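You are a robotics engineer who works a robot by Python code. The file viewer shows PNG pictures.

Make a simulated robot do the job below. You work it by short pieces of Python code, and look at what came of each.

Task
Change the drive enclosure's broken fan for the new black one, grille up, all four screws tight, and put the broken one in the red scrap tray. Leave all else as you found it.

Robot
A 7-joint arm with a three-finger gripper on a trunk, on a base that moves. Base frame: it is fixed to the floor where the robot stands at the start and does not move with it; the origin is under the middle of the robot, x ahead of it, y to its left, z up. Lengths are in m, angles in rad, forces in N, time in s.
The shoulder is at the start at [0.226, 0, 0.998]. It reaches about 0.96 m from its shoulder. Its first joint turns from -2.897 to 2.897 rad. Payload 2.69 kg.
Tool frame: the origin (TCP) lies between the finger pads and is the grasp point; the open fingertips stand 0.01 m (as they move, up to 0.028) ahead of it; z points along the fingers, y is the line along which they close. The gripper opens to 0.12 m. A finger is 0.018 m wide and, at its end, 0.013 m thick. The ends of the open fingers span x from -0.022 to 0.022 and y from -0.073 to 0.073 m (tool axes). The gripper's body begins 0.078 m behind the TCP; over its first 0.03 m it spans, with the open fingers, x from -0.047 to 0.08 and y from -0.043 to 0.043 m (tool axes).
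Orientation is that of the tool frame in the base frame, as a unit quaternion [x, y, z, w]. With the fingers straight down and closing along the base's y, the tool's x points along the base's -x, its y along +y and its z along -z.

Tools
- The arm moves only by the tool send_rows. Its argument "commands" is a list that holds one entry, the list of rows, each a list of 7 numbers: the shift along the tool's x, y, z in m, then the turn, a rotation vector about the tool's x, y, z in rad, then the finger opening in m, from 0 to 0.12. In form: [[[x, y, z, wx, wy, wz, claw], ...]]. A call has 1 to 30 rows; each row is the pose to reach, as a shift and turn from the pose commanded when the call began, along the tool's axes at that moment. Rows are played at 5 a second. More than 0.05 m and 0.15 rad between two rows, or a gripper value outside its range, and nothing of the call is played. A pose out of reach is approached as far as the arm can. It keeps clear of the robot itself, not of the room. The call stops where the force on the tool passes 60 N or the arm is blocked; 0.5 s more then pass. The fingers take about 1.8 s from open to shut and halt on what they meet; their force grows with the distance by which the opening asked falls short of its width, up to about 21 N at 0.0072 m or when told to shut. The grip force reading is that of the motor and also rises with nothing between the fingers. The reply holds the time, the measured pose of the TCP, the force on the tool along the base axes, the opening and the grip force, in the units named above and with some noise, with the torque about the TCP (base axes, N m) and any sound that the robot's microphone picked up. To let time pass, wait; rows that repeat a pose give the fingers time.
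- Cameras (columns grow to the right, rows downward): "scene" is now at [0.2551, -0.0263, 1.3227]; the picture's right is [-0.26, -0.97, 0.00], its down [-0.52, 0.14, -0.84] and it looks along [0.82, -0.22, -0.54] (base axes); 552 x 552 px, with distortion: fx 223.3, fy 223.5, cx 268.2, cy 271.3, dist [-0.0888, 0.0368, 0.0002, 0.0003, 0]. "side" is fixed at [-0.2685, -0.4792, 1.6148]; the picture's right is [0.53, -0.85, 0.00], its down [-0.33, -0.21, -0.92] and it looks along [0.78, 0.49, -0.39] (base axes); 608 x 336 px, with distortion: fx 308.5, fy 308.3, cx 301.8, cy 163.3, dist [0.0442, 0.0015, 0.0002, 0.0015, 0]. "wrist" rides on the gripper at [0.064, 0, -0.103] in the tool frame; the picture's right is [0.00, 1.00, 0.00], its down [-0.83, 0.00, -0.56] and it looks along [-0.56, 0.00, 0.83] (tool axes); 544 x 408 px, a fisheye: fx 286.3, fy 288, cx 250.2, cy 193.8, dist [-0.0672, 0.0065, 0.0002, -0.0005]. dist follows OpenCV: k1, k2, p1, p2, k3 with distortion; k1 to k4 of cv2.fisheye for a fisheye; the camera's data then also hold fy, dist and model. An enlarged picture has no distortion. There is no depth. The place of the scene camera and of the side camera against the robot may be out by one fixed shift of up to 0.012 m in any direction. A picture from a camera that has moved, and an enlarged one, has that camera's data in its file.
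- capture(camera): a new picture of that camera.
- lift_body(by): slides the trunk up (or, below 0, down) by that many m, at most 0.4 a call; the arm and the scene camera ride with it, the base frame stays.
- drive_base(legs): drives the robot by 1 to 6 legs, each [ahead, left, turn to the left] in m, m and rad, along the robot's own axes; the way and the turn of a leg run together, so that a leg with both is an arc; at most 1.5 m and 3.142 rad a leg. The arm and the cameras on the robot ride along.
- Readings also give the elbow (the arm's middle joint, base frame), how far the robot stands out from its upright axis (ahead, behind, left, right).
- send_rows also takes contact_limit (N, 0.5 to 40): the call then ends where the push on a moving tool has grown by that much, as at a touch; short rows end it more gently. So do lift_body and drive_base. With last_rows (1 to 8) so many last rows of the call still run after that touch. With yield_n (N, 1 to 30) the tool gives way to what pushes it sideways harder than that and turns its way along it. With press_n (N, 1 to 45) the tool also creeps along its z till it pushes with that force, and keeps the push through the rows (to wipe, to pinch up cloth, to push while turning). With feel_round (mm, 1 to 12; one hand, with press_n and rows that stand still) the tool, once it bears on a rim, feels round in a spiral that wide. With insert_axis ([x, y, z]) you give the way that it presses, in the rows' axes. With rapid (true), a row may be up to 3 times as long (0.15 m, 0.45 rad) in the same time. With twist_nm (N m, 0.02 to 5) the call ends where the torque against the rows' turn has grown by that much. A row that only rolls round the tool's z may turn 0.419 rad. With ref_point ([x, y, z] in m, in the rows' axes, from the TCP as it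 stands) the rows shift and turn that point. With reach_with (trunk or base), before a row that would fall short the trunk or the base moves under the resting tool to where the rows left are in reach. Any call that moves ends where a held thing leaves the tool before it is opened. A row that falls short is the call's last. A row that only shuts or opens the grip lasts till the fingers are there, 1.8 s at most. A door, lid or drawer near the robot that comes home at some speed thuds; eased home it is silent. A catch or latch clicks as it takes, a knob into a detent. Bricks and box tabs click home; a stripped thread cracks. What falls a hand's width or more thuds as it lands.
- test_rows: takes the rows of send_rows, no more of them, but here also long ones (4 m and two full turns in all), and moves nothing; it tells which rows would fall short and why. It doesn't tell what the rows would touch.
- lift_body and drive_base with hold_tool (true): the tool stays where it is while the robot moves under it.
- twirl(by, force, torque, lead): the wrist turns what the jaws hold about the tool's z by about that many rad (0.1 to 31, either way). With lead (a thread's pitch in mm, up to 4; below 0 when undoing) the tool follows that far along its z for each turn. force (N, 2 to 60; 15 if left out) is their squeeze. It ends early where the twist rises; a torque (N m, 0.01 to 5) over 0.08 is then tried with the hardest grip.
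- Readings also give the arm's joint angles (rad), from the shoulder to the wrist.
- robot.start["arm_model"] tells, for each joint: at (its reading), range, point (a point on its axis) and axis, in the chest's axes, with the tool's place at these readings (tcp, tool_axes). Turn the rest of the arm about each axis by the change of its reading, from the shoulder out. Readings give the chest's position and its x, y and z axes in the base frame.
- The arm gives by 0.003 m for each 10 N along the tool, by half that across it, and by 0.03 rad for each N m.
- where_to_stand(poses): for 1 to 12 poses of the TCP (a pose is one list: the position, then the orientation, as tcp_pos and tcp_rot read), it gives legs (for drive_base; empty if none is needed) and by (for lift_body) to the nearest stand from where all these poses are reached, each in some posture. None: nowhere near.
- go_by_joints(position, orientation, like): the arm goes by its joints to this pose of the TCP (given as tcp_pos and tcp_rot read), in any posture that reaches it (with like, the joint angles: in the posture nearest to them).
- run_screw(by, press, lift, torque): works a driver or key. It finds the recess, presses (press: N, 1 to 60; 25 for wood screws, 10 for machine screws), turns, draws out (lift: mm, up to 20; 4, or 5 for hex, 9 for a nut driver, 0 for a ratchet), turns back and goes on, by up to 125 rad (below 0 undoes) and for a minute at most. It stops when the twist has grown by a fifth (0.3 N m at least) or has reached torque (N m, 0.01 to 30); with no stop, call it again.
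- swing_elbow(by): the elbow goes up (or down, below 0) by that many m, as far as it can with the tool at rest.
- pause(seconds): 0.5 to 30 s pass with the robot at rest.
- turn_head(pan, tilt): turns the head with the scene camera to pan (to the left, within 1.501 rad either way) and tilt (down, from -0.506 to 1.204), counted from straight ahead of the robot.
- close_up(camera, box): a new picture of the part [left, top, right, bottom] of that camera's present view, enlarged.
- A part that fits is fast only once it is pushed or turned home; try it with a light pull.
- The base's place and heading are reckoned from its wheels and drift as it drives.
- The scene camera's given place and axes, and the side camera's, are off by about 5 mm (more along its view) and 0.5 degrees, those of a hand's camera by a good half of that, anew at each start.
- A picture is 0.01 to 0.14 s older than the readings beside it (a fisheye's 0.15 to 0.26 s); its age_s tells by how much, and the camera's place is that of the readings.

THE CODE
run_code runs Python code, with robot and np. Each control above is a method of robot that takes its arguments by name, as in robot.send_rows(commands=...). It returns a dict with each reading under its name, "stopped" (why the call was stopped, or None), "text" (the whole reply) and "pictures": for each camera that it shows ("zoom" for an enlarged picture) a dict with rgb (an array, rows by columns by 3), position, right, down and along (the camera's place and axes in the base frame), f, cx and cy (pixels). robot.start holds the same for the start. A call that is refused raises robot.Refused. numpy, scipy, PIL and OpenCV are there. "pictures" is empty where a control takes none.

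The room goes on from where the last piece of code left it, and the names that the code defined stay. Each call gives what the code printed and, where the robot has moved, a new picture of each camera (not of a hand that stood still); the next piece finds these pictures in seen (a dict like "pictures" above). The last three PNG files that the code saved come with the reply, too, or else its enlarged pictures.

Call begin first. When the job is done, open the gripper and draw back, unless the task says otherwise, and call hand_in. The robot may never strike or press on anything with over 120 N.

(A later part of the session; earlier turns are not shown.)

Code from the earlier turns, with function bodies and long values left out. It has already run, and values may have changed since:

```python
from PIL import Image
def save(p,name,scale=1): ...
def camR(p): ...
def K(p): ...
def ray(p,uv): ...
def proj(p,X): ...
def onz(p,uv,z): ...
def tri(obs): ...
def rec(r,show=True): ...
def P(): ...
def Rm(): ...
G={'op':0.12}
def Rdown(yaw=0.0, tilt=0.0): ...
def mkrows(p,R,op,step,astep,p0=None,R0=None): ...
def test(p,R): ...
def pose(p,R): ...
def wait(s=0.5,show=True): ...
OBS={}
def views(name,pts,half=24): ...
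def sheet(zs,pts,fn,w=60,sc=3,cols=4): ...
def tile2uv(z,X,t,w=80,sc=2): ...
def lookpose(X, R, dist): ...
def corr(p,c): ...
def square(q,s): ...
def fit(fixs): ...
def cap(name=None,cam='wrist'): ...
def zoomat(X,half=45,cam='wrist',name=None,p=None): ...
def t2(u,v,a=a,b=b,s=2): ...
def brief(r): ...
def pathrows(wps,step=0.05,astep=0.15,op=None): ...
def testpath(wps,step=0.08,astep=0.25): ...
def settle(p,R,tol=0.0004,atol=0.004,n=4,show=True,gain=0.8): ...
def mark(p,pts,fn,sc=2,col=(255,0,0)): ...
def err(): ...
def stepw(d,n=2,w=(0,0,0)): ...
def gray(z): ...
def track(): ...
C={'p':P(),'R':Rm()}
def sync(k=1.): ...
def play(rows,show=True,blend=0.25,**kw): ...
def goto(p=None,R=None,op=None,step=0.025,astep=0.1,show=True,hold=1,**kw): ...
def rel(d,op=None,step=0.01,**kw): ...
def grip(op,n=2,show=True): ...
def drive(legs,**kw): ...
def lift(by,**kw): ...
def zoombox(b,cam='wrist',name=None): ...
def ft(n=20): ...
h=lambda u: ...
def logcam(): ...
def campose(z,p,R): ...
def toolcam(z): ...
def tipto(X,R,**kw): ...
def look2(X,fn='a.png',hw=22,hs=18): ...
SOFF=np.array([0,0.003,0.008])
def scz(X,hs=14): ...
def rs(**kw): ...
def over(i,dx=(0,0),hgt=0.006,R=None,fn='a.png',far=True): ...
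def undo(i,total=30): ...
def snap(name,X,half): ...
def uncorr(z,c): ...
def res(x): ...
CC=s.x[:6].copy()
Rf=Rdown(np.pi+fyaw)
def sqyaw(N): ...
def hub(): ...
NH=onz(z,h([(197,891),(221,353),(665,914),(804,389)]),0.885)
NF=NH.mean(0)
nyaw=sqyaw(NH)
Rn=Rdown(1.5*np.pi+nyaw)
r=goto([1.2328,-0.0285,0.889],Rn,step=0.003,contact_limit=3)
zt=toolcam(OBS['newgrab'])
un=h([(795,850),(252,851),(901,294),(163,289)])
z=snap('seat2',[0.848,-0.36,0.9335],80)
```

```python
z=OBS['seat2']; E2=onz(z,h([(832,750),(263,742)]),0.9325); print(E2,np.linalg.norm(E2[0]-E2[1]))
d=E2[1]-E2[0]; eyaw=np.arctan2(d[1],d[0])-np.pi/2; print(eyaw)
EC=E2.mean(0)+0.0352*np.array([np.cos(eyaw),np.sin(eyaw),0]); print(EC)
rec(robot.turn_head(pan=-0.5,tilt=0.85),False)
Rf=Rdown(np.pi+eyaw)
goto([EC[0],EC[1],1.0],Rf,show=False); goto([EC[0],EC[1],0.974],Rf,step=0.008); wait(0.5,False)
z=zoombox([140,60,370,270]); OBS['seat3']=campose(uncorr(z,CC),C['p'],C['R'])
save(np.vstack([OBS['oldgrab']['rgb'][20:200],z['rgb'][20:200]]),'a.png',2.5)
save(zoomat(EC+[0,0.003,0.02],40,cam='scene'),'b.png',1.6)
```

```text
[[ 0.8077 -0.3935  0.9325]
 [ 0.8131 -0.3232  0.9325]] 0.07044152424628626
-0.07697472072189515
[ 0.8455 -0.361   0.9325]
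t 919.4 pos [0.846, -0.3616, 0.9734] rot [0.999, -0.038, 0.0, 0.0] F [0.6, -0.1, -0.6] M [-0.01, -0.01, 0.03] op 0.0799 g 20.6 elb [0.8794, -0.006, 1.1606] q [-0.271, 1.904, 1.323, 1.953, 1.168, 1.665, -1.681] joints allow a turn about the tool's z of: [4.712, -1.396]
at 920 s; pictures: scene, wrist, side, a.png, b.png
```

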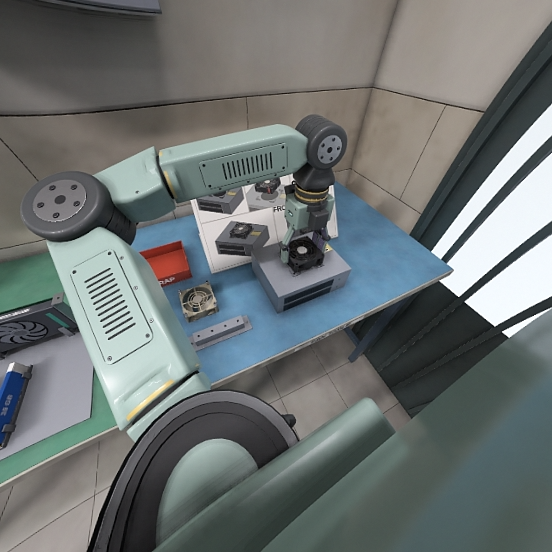

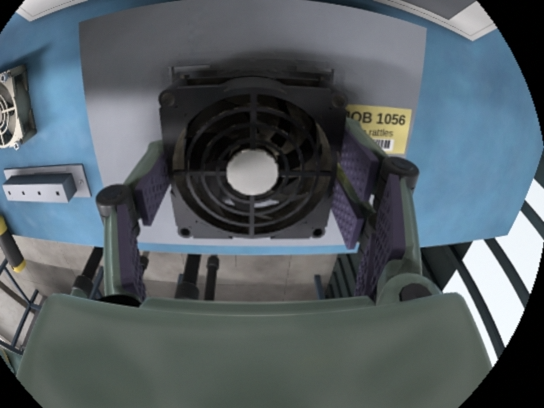

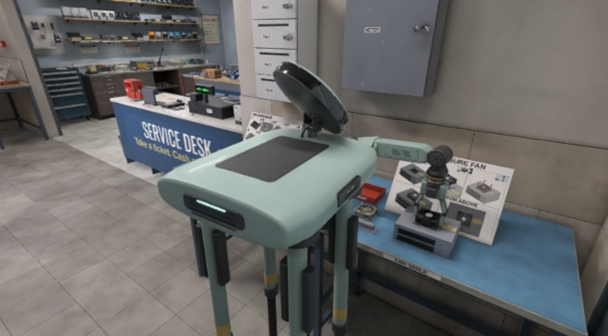

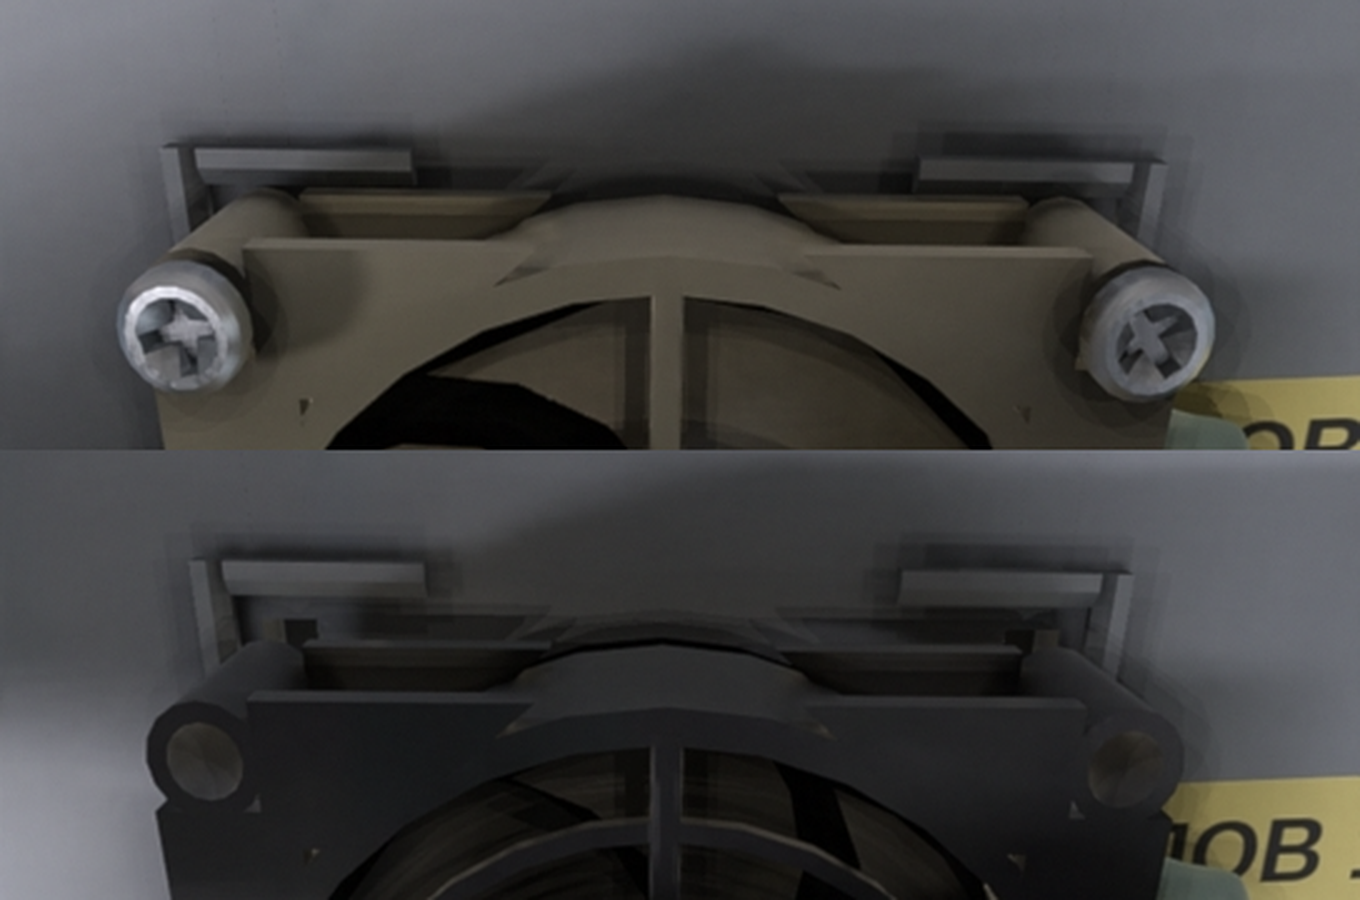

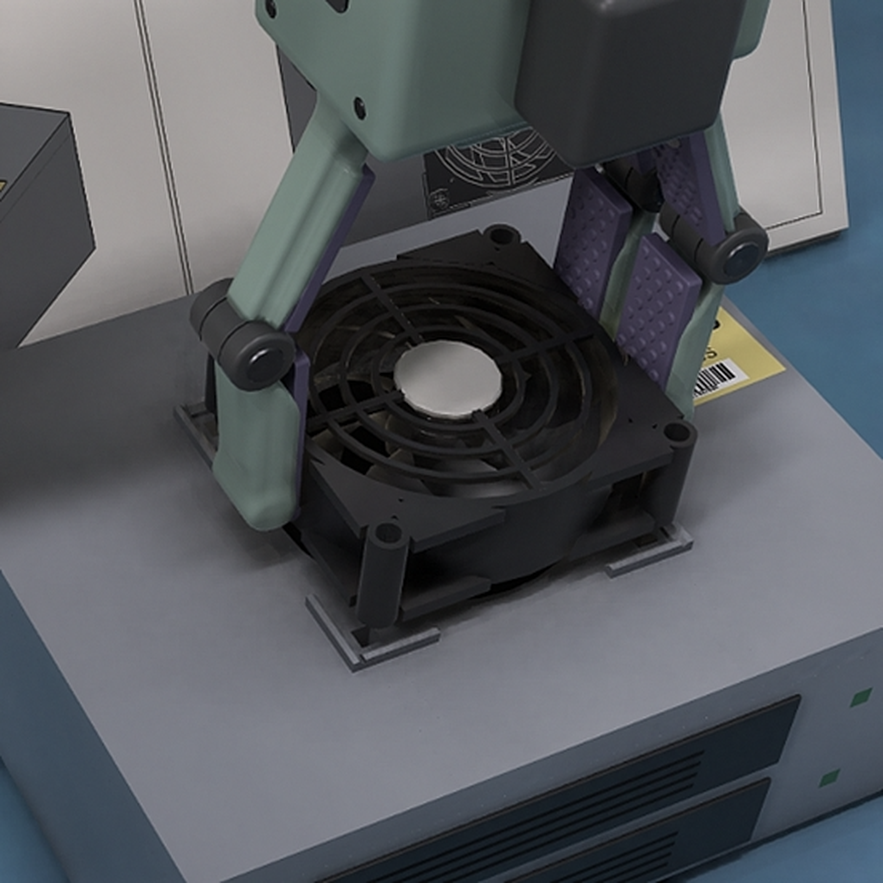

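```python
zo=toolcam(OBS['oldgrab']); f=lambda u:(np.array(u,float)+.5)/2.5-.5+[0,20]
Bo=onz(zo,f([(163,146),(1166,163)]),0.029); w=np.linalg.norm(Bo[0]-Bo[1]); print(Bo*1000,w)
for zz in [0.038,0.039,0.040]:
    Bn=onz(zo,f([(191,110),(1131,124)]),zz); print(zz,(Bn-Bo).mean(0)*1000,np.linalg.norm(Bn[0]-Bn[1]))
Fo=onz(zo,f([(303,189),(1022,197)]),0.0305); Fn=onz(zo,f([(307,640-450),(1017,646-450)]),0.031); print((Fn-Fo).mean(0)*1000)
Bn=onz(zo,f([(191,110),(1131,124)]),0.0385); dd=(Bn-Bo).mean(0)-(Fn-Fo).mean(0); dd[2]=0; dw=C['R']@dd; print(dw)
goto(C['p']+dw+[0,0,-0.004],Rf,step=0.003,show=False)
r=goto(C['p']+[0,0,-0.012],Rf,step=0.001,contact_limit=3)
wait(0.6)
z=zoombox([140,60,370,270])
save(np.vstack([OBS['oldgrab']['rgb'][20:200],z['rgb'][20:200]]),'a.png',2.5)
save(zoomat(EC+[0,0.003,0.02],40,cam='scene'),'b.png',1.6)
```

```text
[[ 43.0824 -43.6092  29.    ]
 [ 42.6291  43.8411  29.    ]] 0.0874514964642314
0.038 [ 1.81   -0.2615  9.    ] 0.08625201263733474
0.039 [ 1.6829 -0.2469 10.    ] 0.08684930380753653
0.04 [ 1.5558 -0.2323 11.    ] 0.08744659497773828
[-0.0863 -0.0496  0.5   ]
[0.0018 0.0001 0.    ]
t 922.8 pos [0.8473, -0.3618, 0.9639] rot [0.999, -0.038, 0.0, 0.0] F [-0.1, -0.6, 0.2] M [-0.07, -0.05, 0.02] op 0.0799 g 20.3 elb [0.8793, -0.0018, 1.1575] q [-0.272, 1.894, 1.34, 1.96, 1.183, 1.651, -1.681] joints allow a turn about the tool's z of: [4.712, -1.396] | stopped in row 9: the force on the tool changed by as much as was asked; the commanded pose now lies on the row's line, as far along as the tool got
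t 923.4 pos [0.8468, -0.3616, 0.9638] rot [0.999, -0.038, 0.0, 0.001] F [2.1, -0.6, 0.5] M [-0.05, -0.05, -0.02] op 0.0799 g 20.4 elb [0.8793, -0.0018, 1.1575] q [-0.274, 1.894, 1.339, 1.963, 1.183, 1.649, -1.681] mean force: [0.61, 0.05, 0.2]
at 923 s; pictures: scene, wrist, side, a.png, b.png
```

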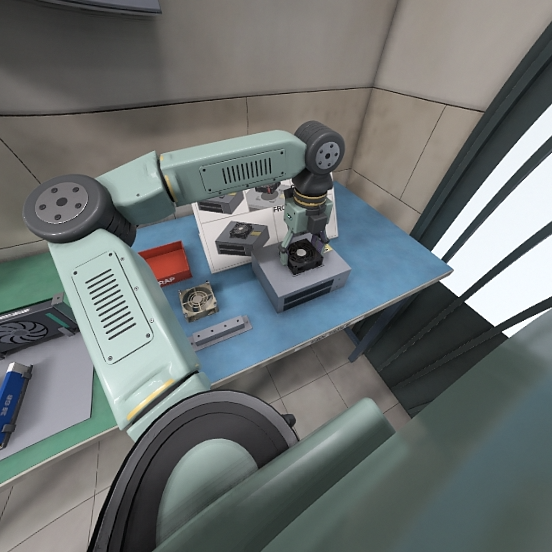

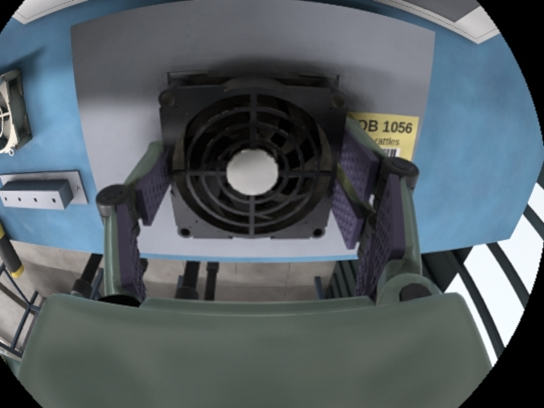

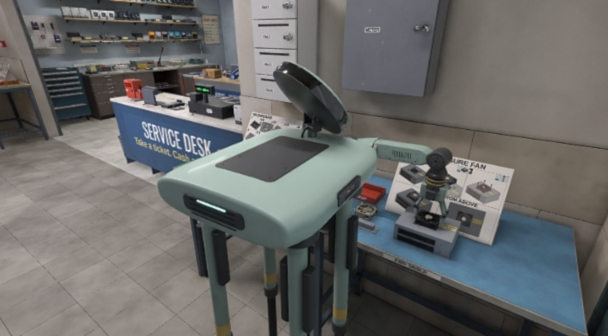

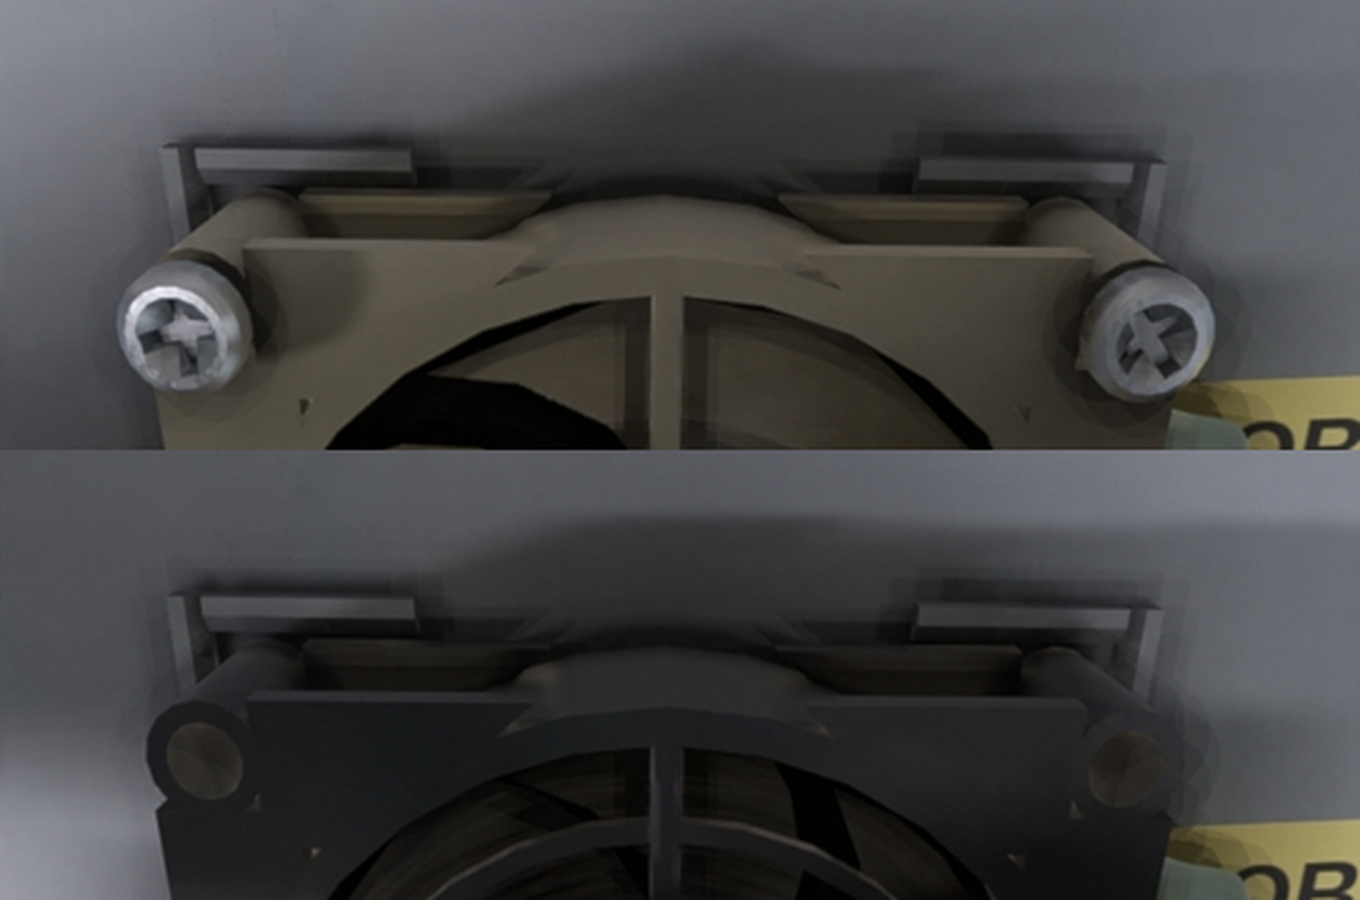

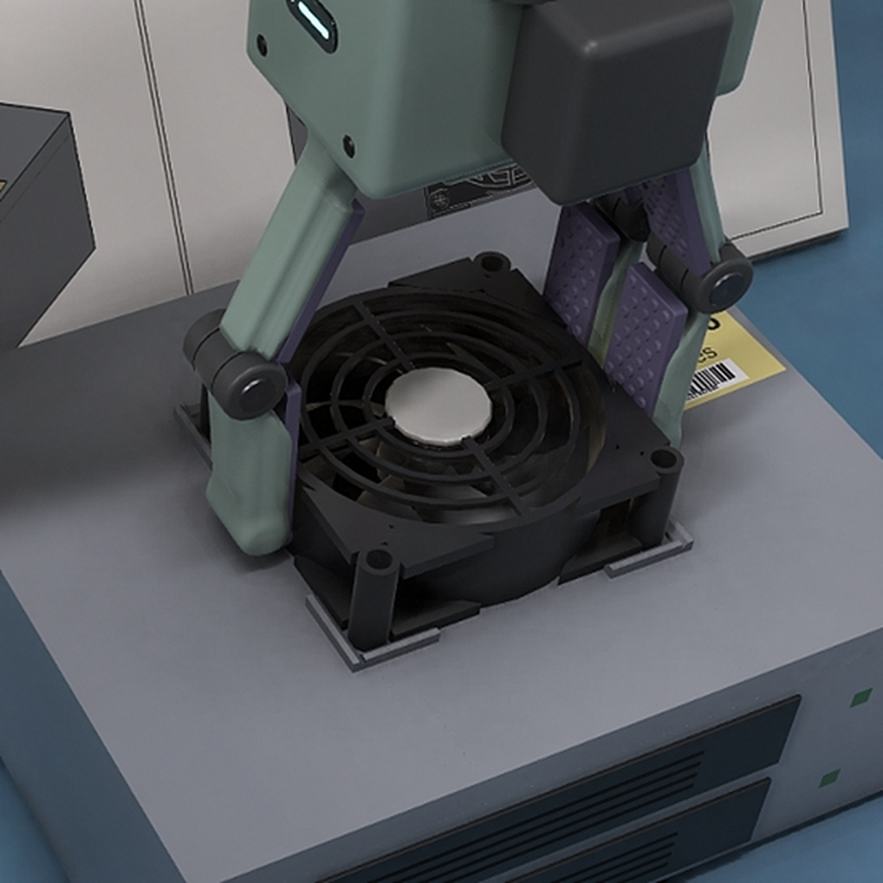

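```python
play([[0,0,0,0,0,0,o] for o in [0.076,0.079,0.082,0.087,0.095,0.1,0.1]],blend=0); G['op']=0.1
rel([0,0,0.05],step=0.008,show=False)
goto([EC[0]+0.03,EC[1],1.02],Rdown(np.pi+eyaw,0.35),op=0.12); z=snap('nf1',EC+[0,0,0.025],85); save(z,'a.png',2)
```

```text
t 925.3 pos [0.8469, -0.3616, 0.9629] rot [0.999, -0.039, 0.0, 0.001] F [-0.6, -0.4, 0.4] M [0.0, 0.01, -0.01] op 0.1001 g 0.1 elb [0.8819, -0.004, 1.1573] q [-0.274, 1.894, 1.339, 1.963, 1.183, 1.649, -1.681] mean force: [0.17, 0.01, 0.06] | joints allow a turn about the tool's z of: [4.712, -1.396]
t 928.4 pos [0.8761, -0.36, 1.0215] rot [0.984, -0.038, 0.172, 0.007] F [-0.3, 1.1, 0.5] M [0.0, -0.01, 0.0] op 0.1202 g 0.0 elb [0.863, 0.0036, 1.1974] q [-0.291, 2.005, 1.241, 2.028, 1.379, 1.71, -1.731] joints allow a turn about the tool's z of: [4.712, -1.222]
at 929 s; pictures: scene, wrist, side, a.png
```

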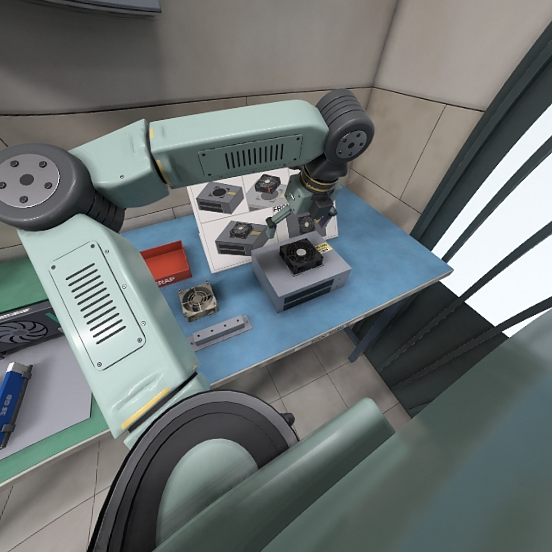

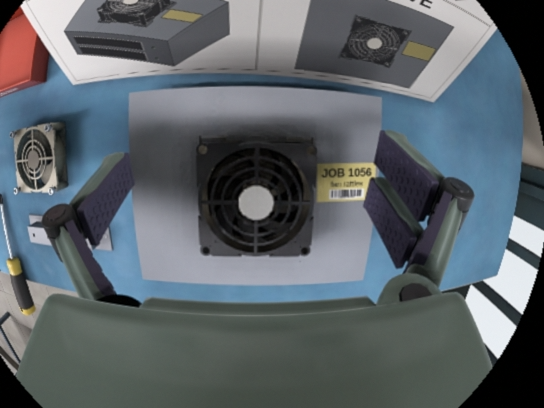

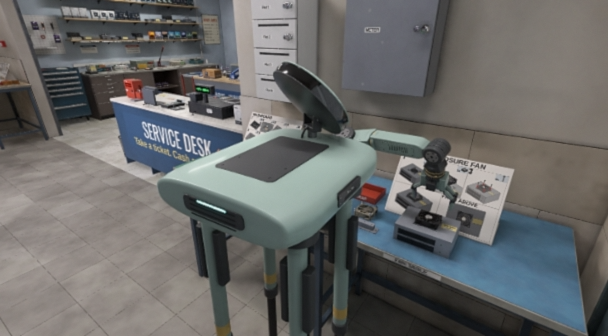

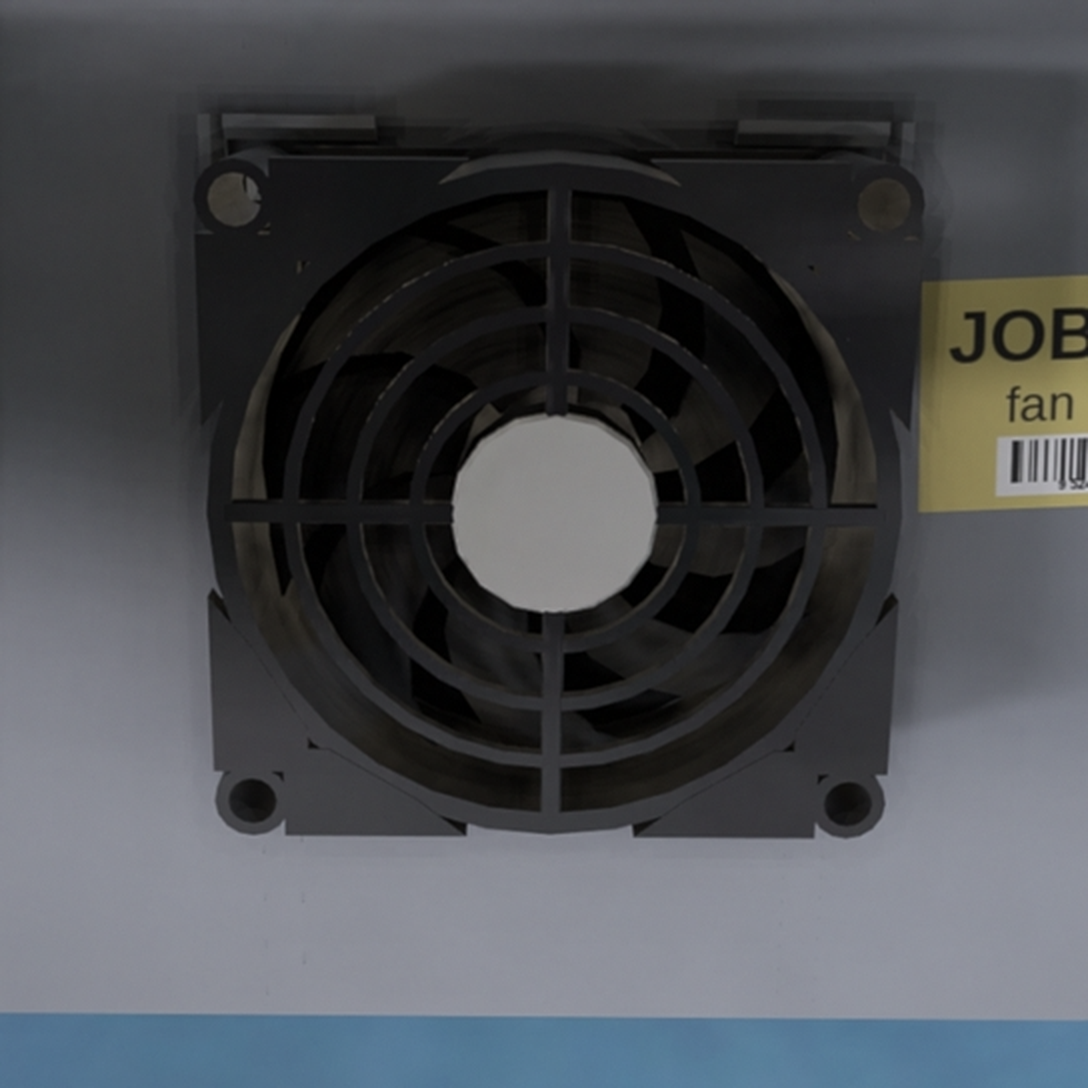

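```python
z=OBS['nf1']; FH=onz(z,h([(848,804),(252,801),(884,205),(233,199)]),0.9575); print(FH,FH.mean(0),sqyaw(FH),[np.linalg.norm(FH[a]-FH[b]) for a,b in [(0,1),(2,3),(0,2),(1,3)]])
rec(robot.turn_head(pan=-0.3,tilt=0.85),False)
Rk=Rdown(np.pi+eyaw)
goto([0.86,-0.2,1.02],Rk,show=False)
goto([0.90,-0.10,0.955],Rk); z=snap('o1',[0.895,-0.10,0.89],85); save(z,'a.png',2)
```

```text
[[ 0.81   -0.3949  0.9575]
 [ 0.8155 -0.3244  0.9575]
 [ 0.8804 -0.4004  0.9575]
 [ 0.8859 -0.3297  0.9575]] [ 0.848  -0.3623  0.9575] -0.07695477226496128 [np.float64(0.070728996551336), np.float64(0.07090520262440769), np.float64(0.07061407586392912), np.float64(0.07068753218232113)]
t 933.6 pos [0.9002, -0.099, 0.9531] rot [0.999, -0.041, 0.001, 0.002] F [0.1, 0.7, 0.3] M [0.02, 0.0, -0.01] op 0.1202 g 0.1 elb [0.7509, 0.2244, 1.1288] q [-1.052, 1.801, 1.232, 2.204, 1.183, 1.691, -1.148] joints allow a turn about the tool's z of: [4.189, -1.92]
at 934 s; pictures: scene, wrist, side, a.png
```

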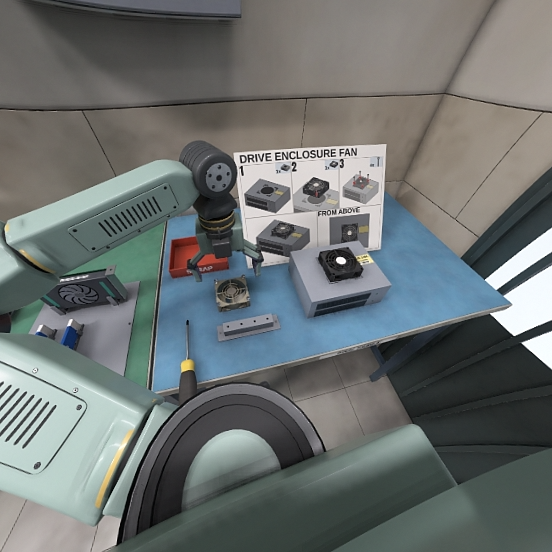

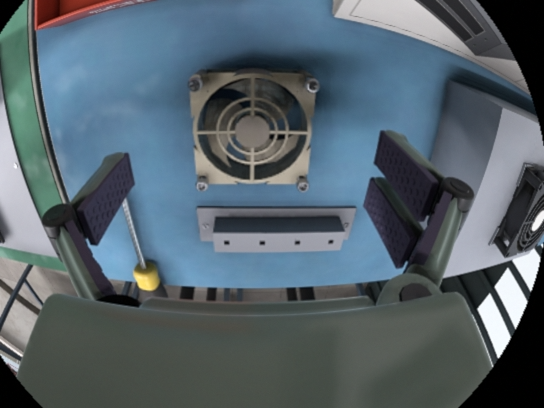

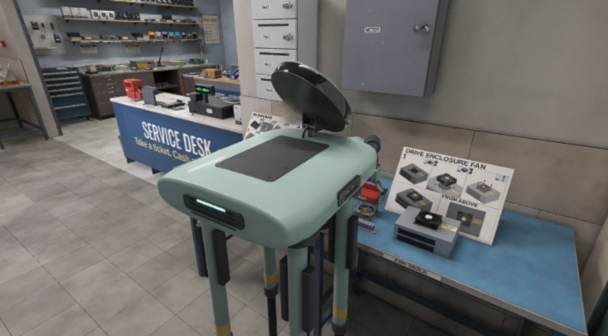

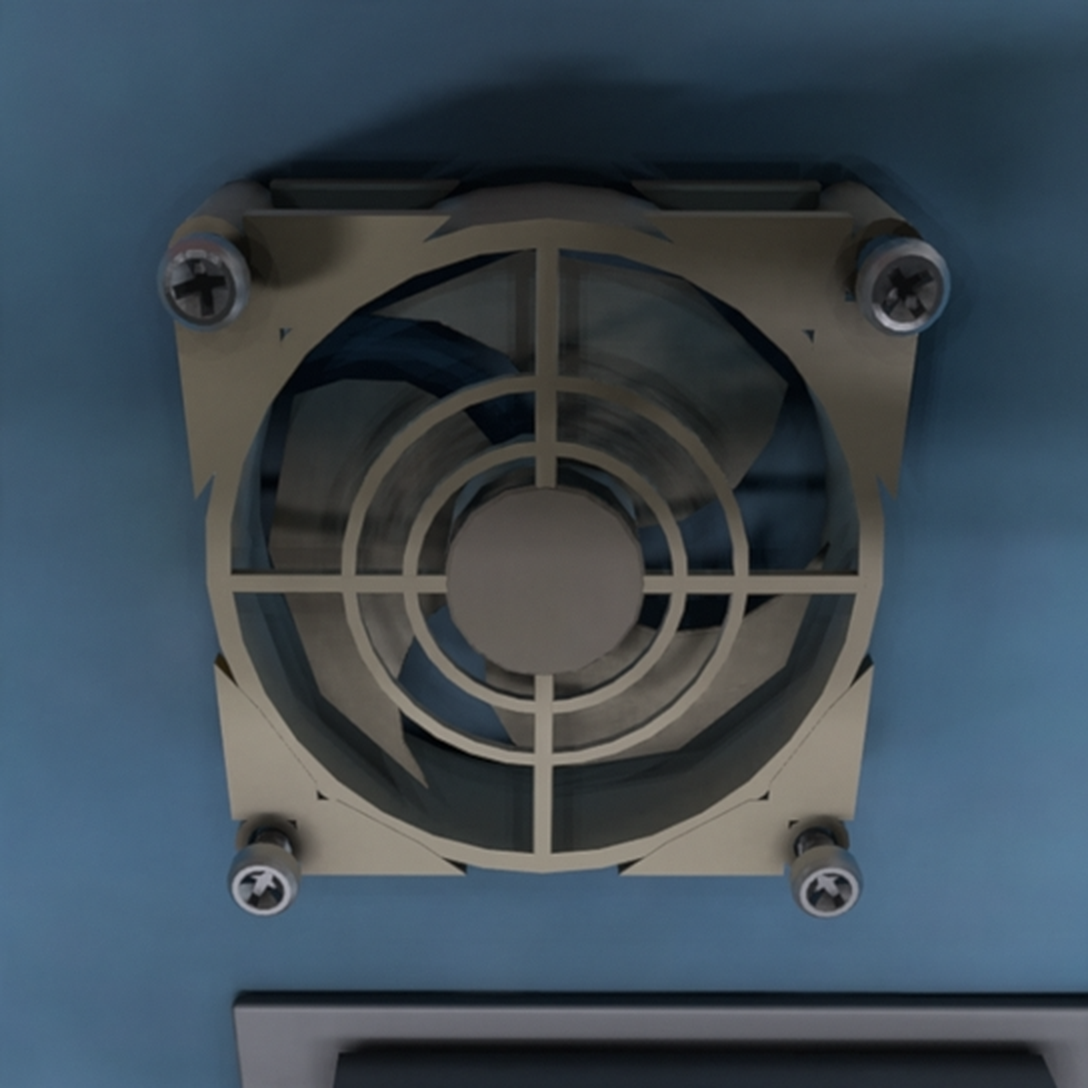

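```python
z=OBS['o1']; OS=onz(z,h([(829,890),(261,889),(905,292),(199,287)]),0.8925); print(OS,[np.linalg.norm(OS[a]-OS[b]) for a,b in [(0,1),(2,3),(0,2),(1,3)]])
HB=[225,120,285,180]
def headview(fn=None,pts=None,sc=2):
    wait(0.5,False)
    z=toolcam(robot.close_up(camera='wrist',box=HB)['pictures']['zoom'])
    if fn: mark(z,pts,fn,sc)
    return z
HT=np.array([0.0065,0,0.0205])
def approach(i):
    p=OS[i]-Rk@HT
    goto(p+[0,0,0.025],Rk,op=0.02,show=False); goto(p+[0,0,0.0],Rk,step=0.003,contact_limit=2.5)
    return headview('a.png',[HT,[0.004,0.01,0.027],[0.009,-0.01,0.027]])
zh=approach(1)
save(zoomat(OS[1]+SOFF,22,cam='scene'),'b.png',1.3)
```

```text
[[ 0.8552 -0.1334  0.8925]
 [ 0.8604 -0.0619  0.8925]
 [ 0.9265 -0.1385  0.8925]
 [ 0.9318 -0.0673  0.8925]] [np.float64(0.0716620400405243), np.float64(0.07142049802360505), np.float64(0.07144014538559709), np.float64(0.07164114497021257)]
t 937.7 pos [0.8534, -0.062, 0.9131] rot [0.999, -0.038, 0.002, 0.0] F [-0.4, 0.2, 0.9] M [0.0, 0.04, -0.01] op 0.0204 g 0.0 elb [0.6998, 0.2632, 1.103] q [-1.23, 1.73, 1.257, 2.396, 1.234, 1.662, -1.145] joints allow a turn about the tool's z of: [4.189, -1.745]
at 938 s; pictures: scene, wrist, side, a.png, b.png
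```

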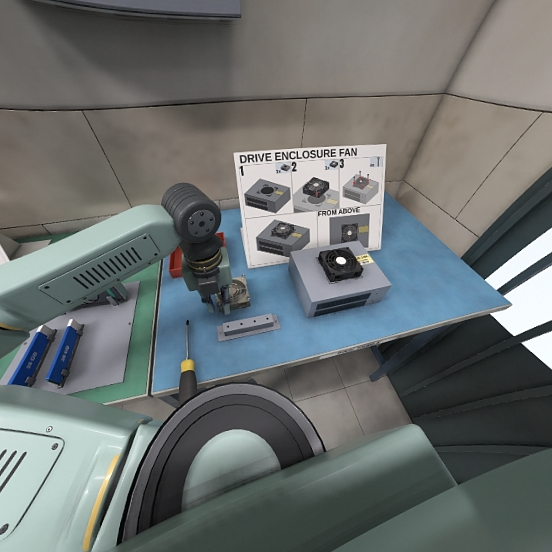

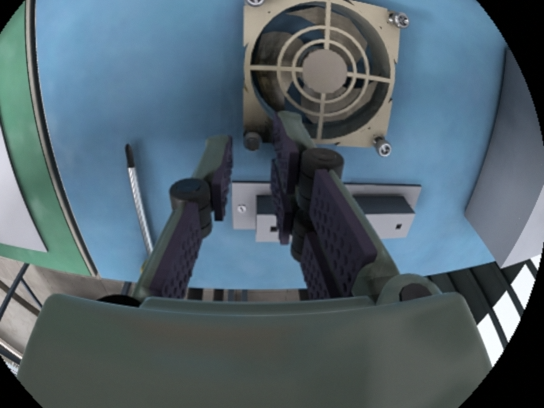

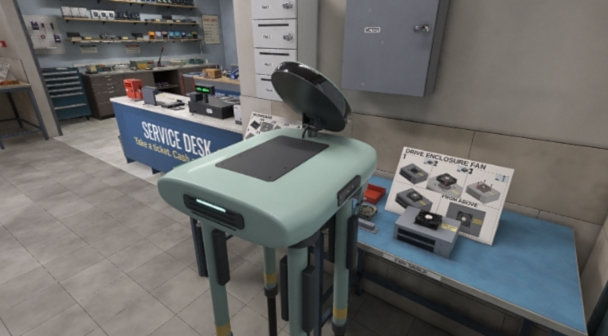

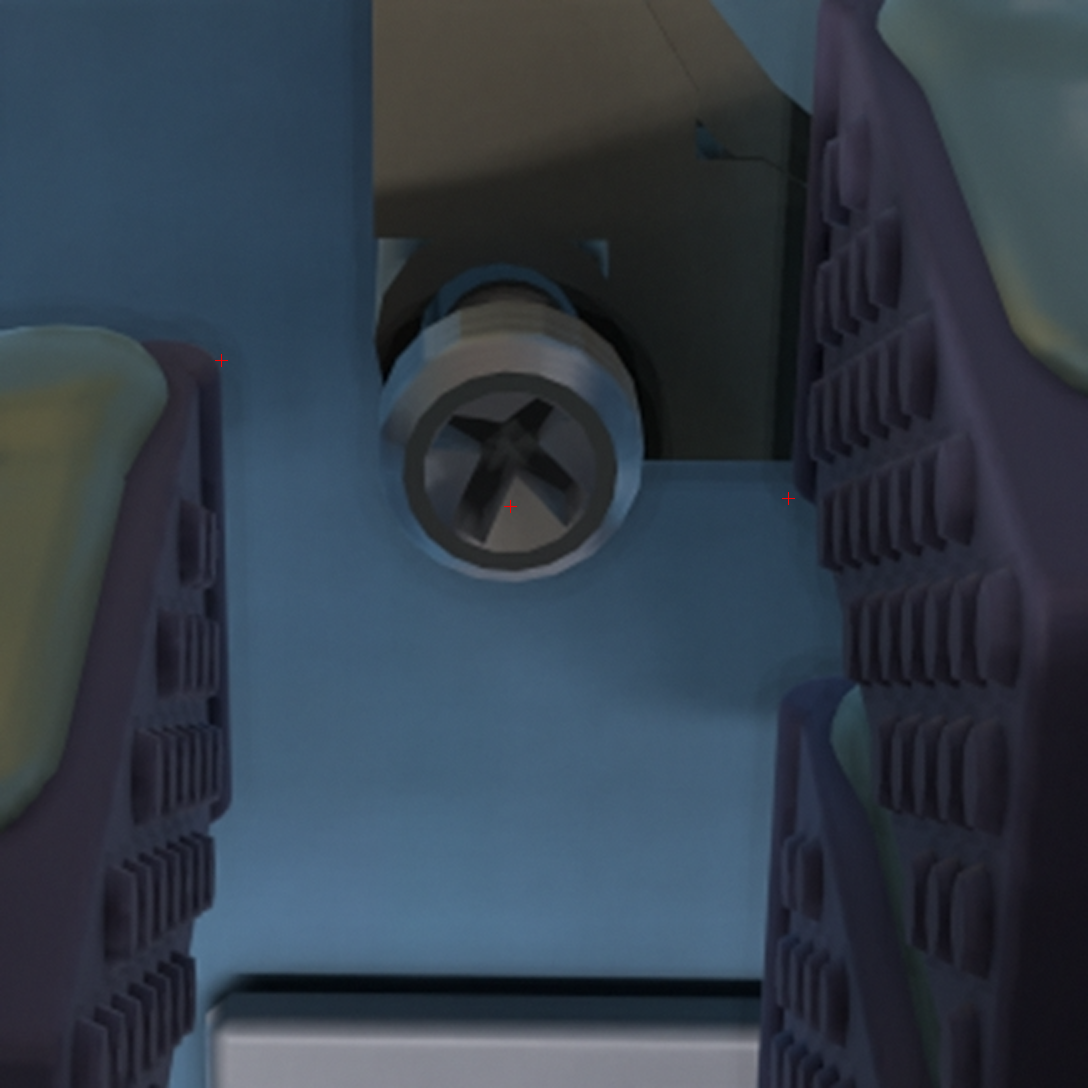

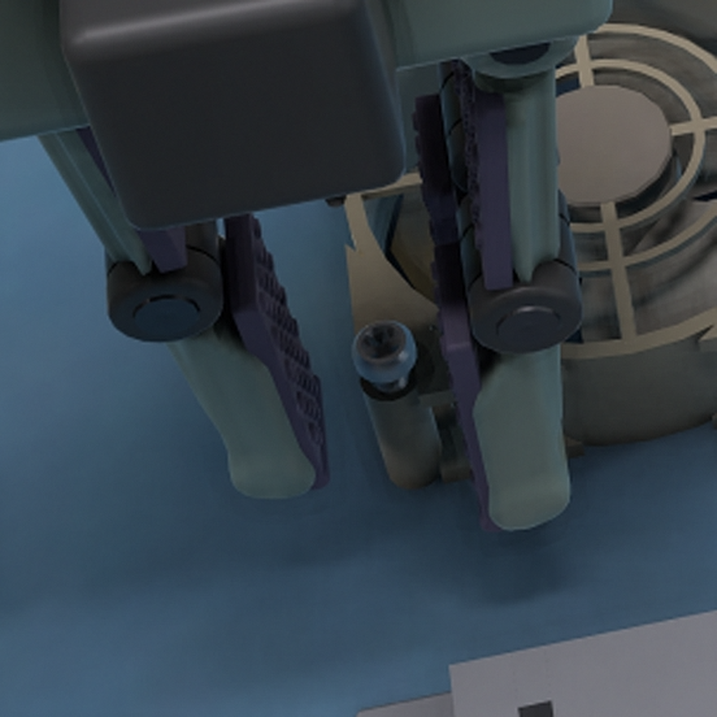

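```python
zs=zoomat(OS[1]+SOFF,22,cam='scene'); g=lambda u:(np.array(u,float)+.5)/1.3-.5
pads=np.array([[-0.009,-0.0102,0.027],[-0.022,0.0102,0.027]])@C['R'].T+C['p']
off=g([(327,487),(484,530)])-proj(zs,pads); print(off)
zw=campose(uncorr(zh,CC),C['p'],C['R'])
X,e=tri([(zs,g((382,343))-off.mean(0)),(zw,h((510,471)))]); print(X,e,C['R'].T@(X-C['p'])*1000)
print(tri([(OBS['o1'],h((261,889))),(zw,h((510,471)))]))
print('dia',np.linalg.norm(np.diff(onz(zh,h([(380,450),(641,450)]),0.0205),axis=0)),'shank',np.linalg.norm(np.diff(onz(zh,h([(440,310),(568,310)]),0.028),axis=0)))
```

```text
[[-14.829  -26.0801]
 [-11.4801 -30.5043]]
[ 0.8619 -0.0622  0.8933] [array([-0.3,  0.2]), array([ 0.8, -0.1])] [ 8.1192  0.0339 19.7319]
(array([ 0.8624, -0.0624,  0.8953]), [array([-1. , -1.1]), array([3.5, 4.3])])
dia 0.008743062247595029 shank 0.004450557756153592
at 938 s; pictures: 630_zoom.png
```

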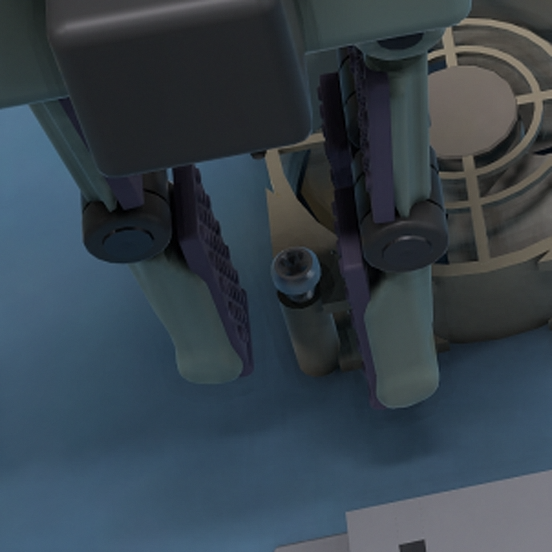

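```python
def nudge(dt,up=0.0):
    # small shift in tool axes, by way of a 2 mm lift so that the arm answers
    tgt=C['p']+C['R']@np.array(dt,float)
    R=C['R'].copy()
    goto(tgt+[0,0,0.002+up],R,show=False,blend=0); goto(tgt,R,show=False,blend=0,step=0.003)
nudge([0.0016,0,-0.001])
HT=np.array([0.0065,0,0.0207])
zh=headview('a.png',[HT])
```

```text
at 940 s; pictures: scene, wrist, side, a.png
```

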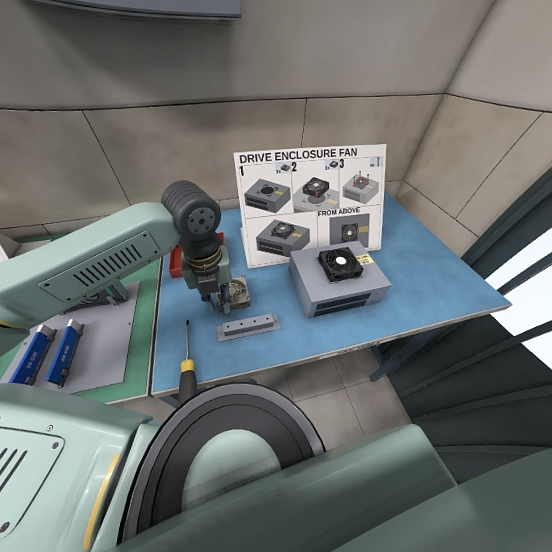

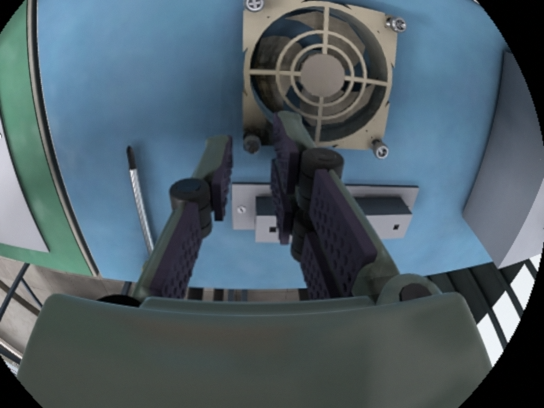

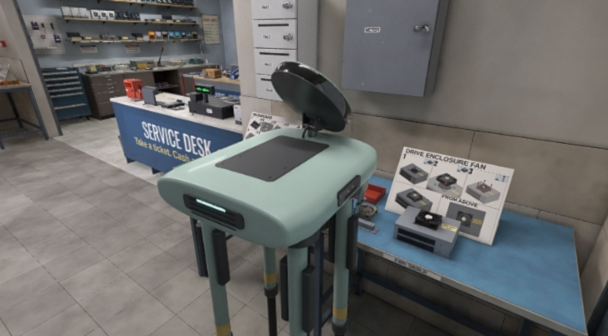

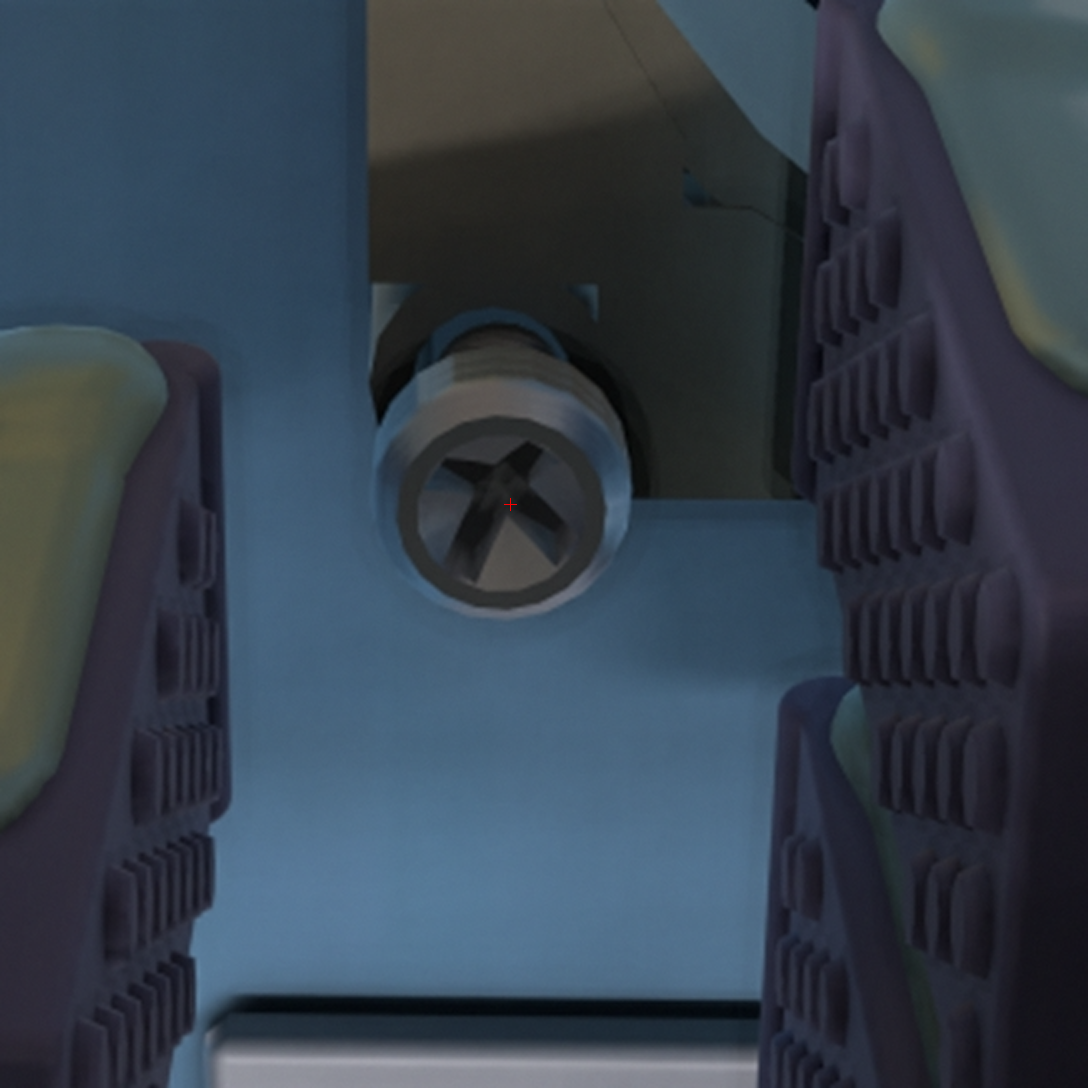

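```python
nudge([-0.0004,-0.0003,0.0012])
a=headview()
def pinch(o=0.004):
    play([[0,0,0,0,0,0,v] for v in [0.016,0.012,0.008,o,o,o]],blend=0); G['op']=o
pinch()
b=headview()
mark(a,[HT],'t1.png',1); mark(b,[HT],'t2.png',1)
save(np.hstack([np.array(Image.open('t1.png')),np.array(Image.open('t2.png'))]),'a.png',1.3)
import os; os.remove('t1.png'); os.remove('t2.png')
```

```text
t 943.7 pos [0.855, -0.0612, 0.9147] rot [0.999, -0.038, 0.002, 0.0] F [0.4, 0.3, 0.0] M [0.04, -0.01, 0.01] op 0.0093 g 12.3 elb [0.704, 0.2649, 1.1036] q [-1.227, 1.731, 1.255, 2.389, 1.232, 1.662, -1.143] mean force: [0.03, -0.01, 0.0] | joints allow a turn about the tool's z of: [4.189, -1.92]
at 944 s; pictures: scene, wrist, side, a.png
```

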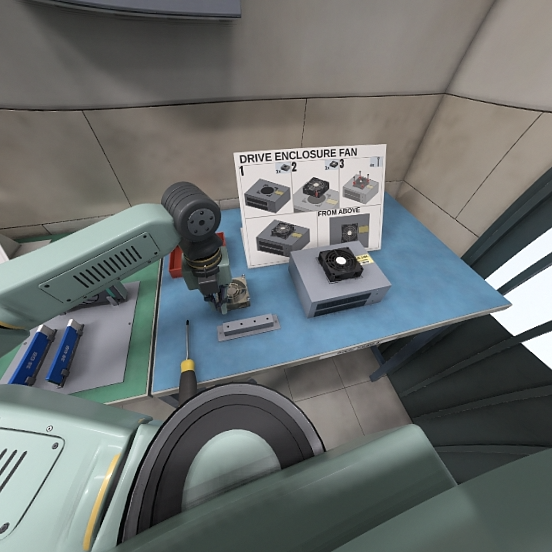

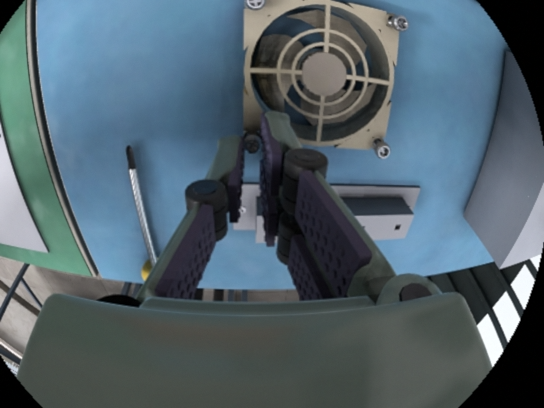

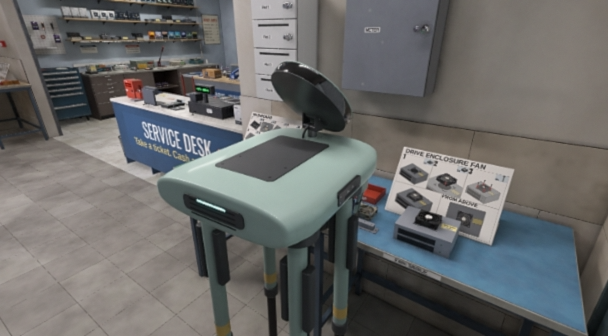

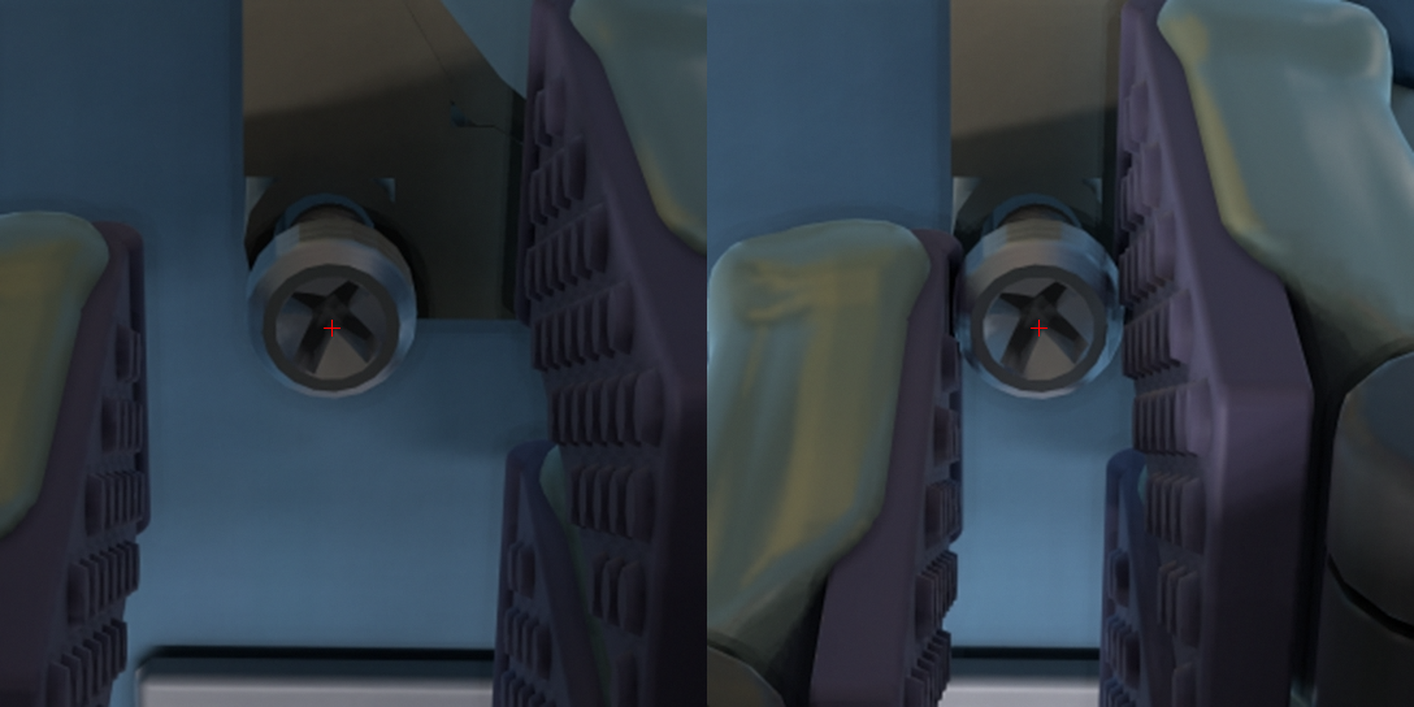

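```python
rel([0,0,0.012],step=0.002,show=False); wait(0.5,False)
a=zoomat(OS[1]+SOFF+[0,0,0.01],26,cam='scene')['rgb']
rel([0,0,0.028],step=0.003); 
zh=headview()
b=zoomat(OS[1]+SOFF+[0,0,0.015],26,cam='scene')['rgb']
save(np.hstack([a[:544],b[:544],zh['rgb']]),'a.png',1)
```

```text
t 948.9 pos [0.8544, -0.0621, 0.9516] rot [0.999, -0.038, 0.001, 0.0] F [0.9, -0.3, 0.2] M [-0.03, 0.04, 0.0] op 0.0093 g 13.1 elb [0.697, 0.2584, 1.1264] q [-1.225, 1.777, 1.157, 2.346, 1.133, 1.707, -1.133] joints allow a turn about the tool's z of: [4.189, -1.222]
at 949 s; pictures: scene, wrist, side, a.png
```

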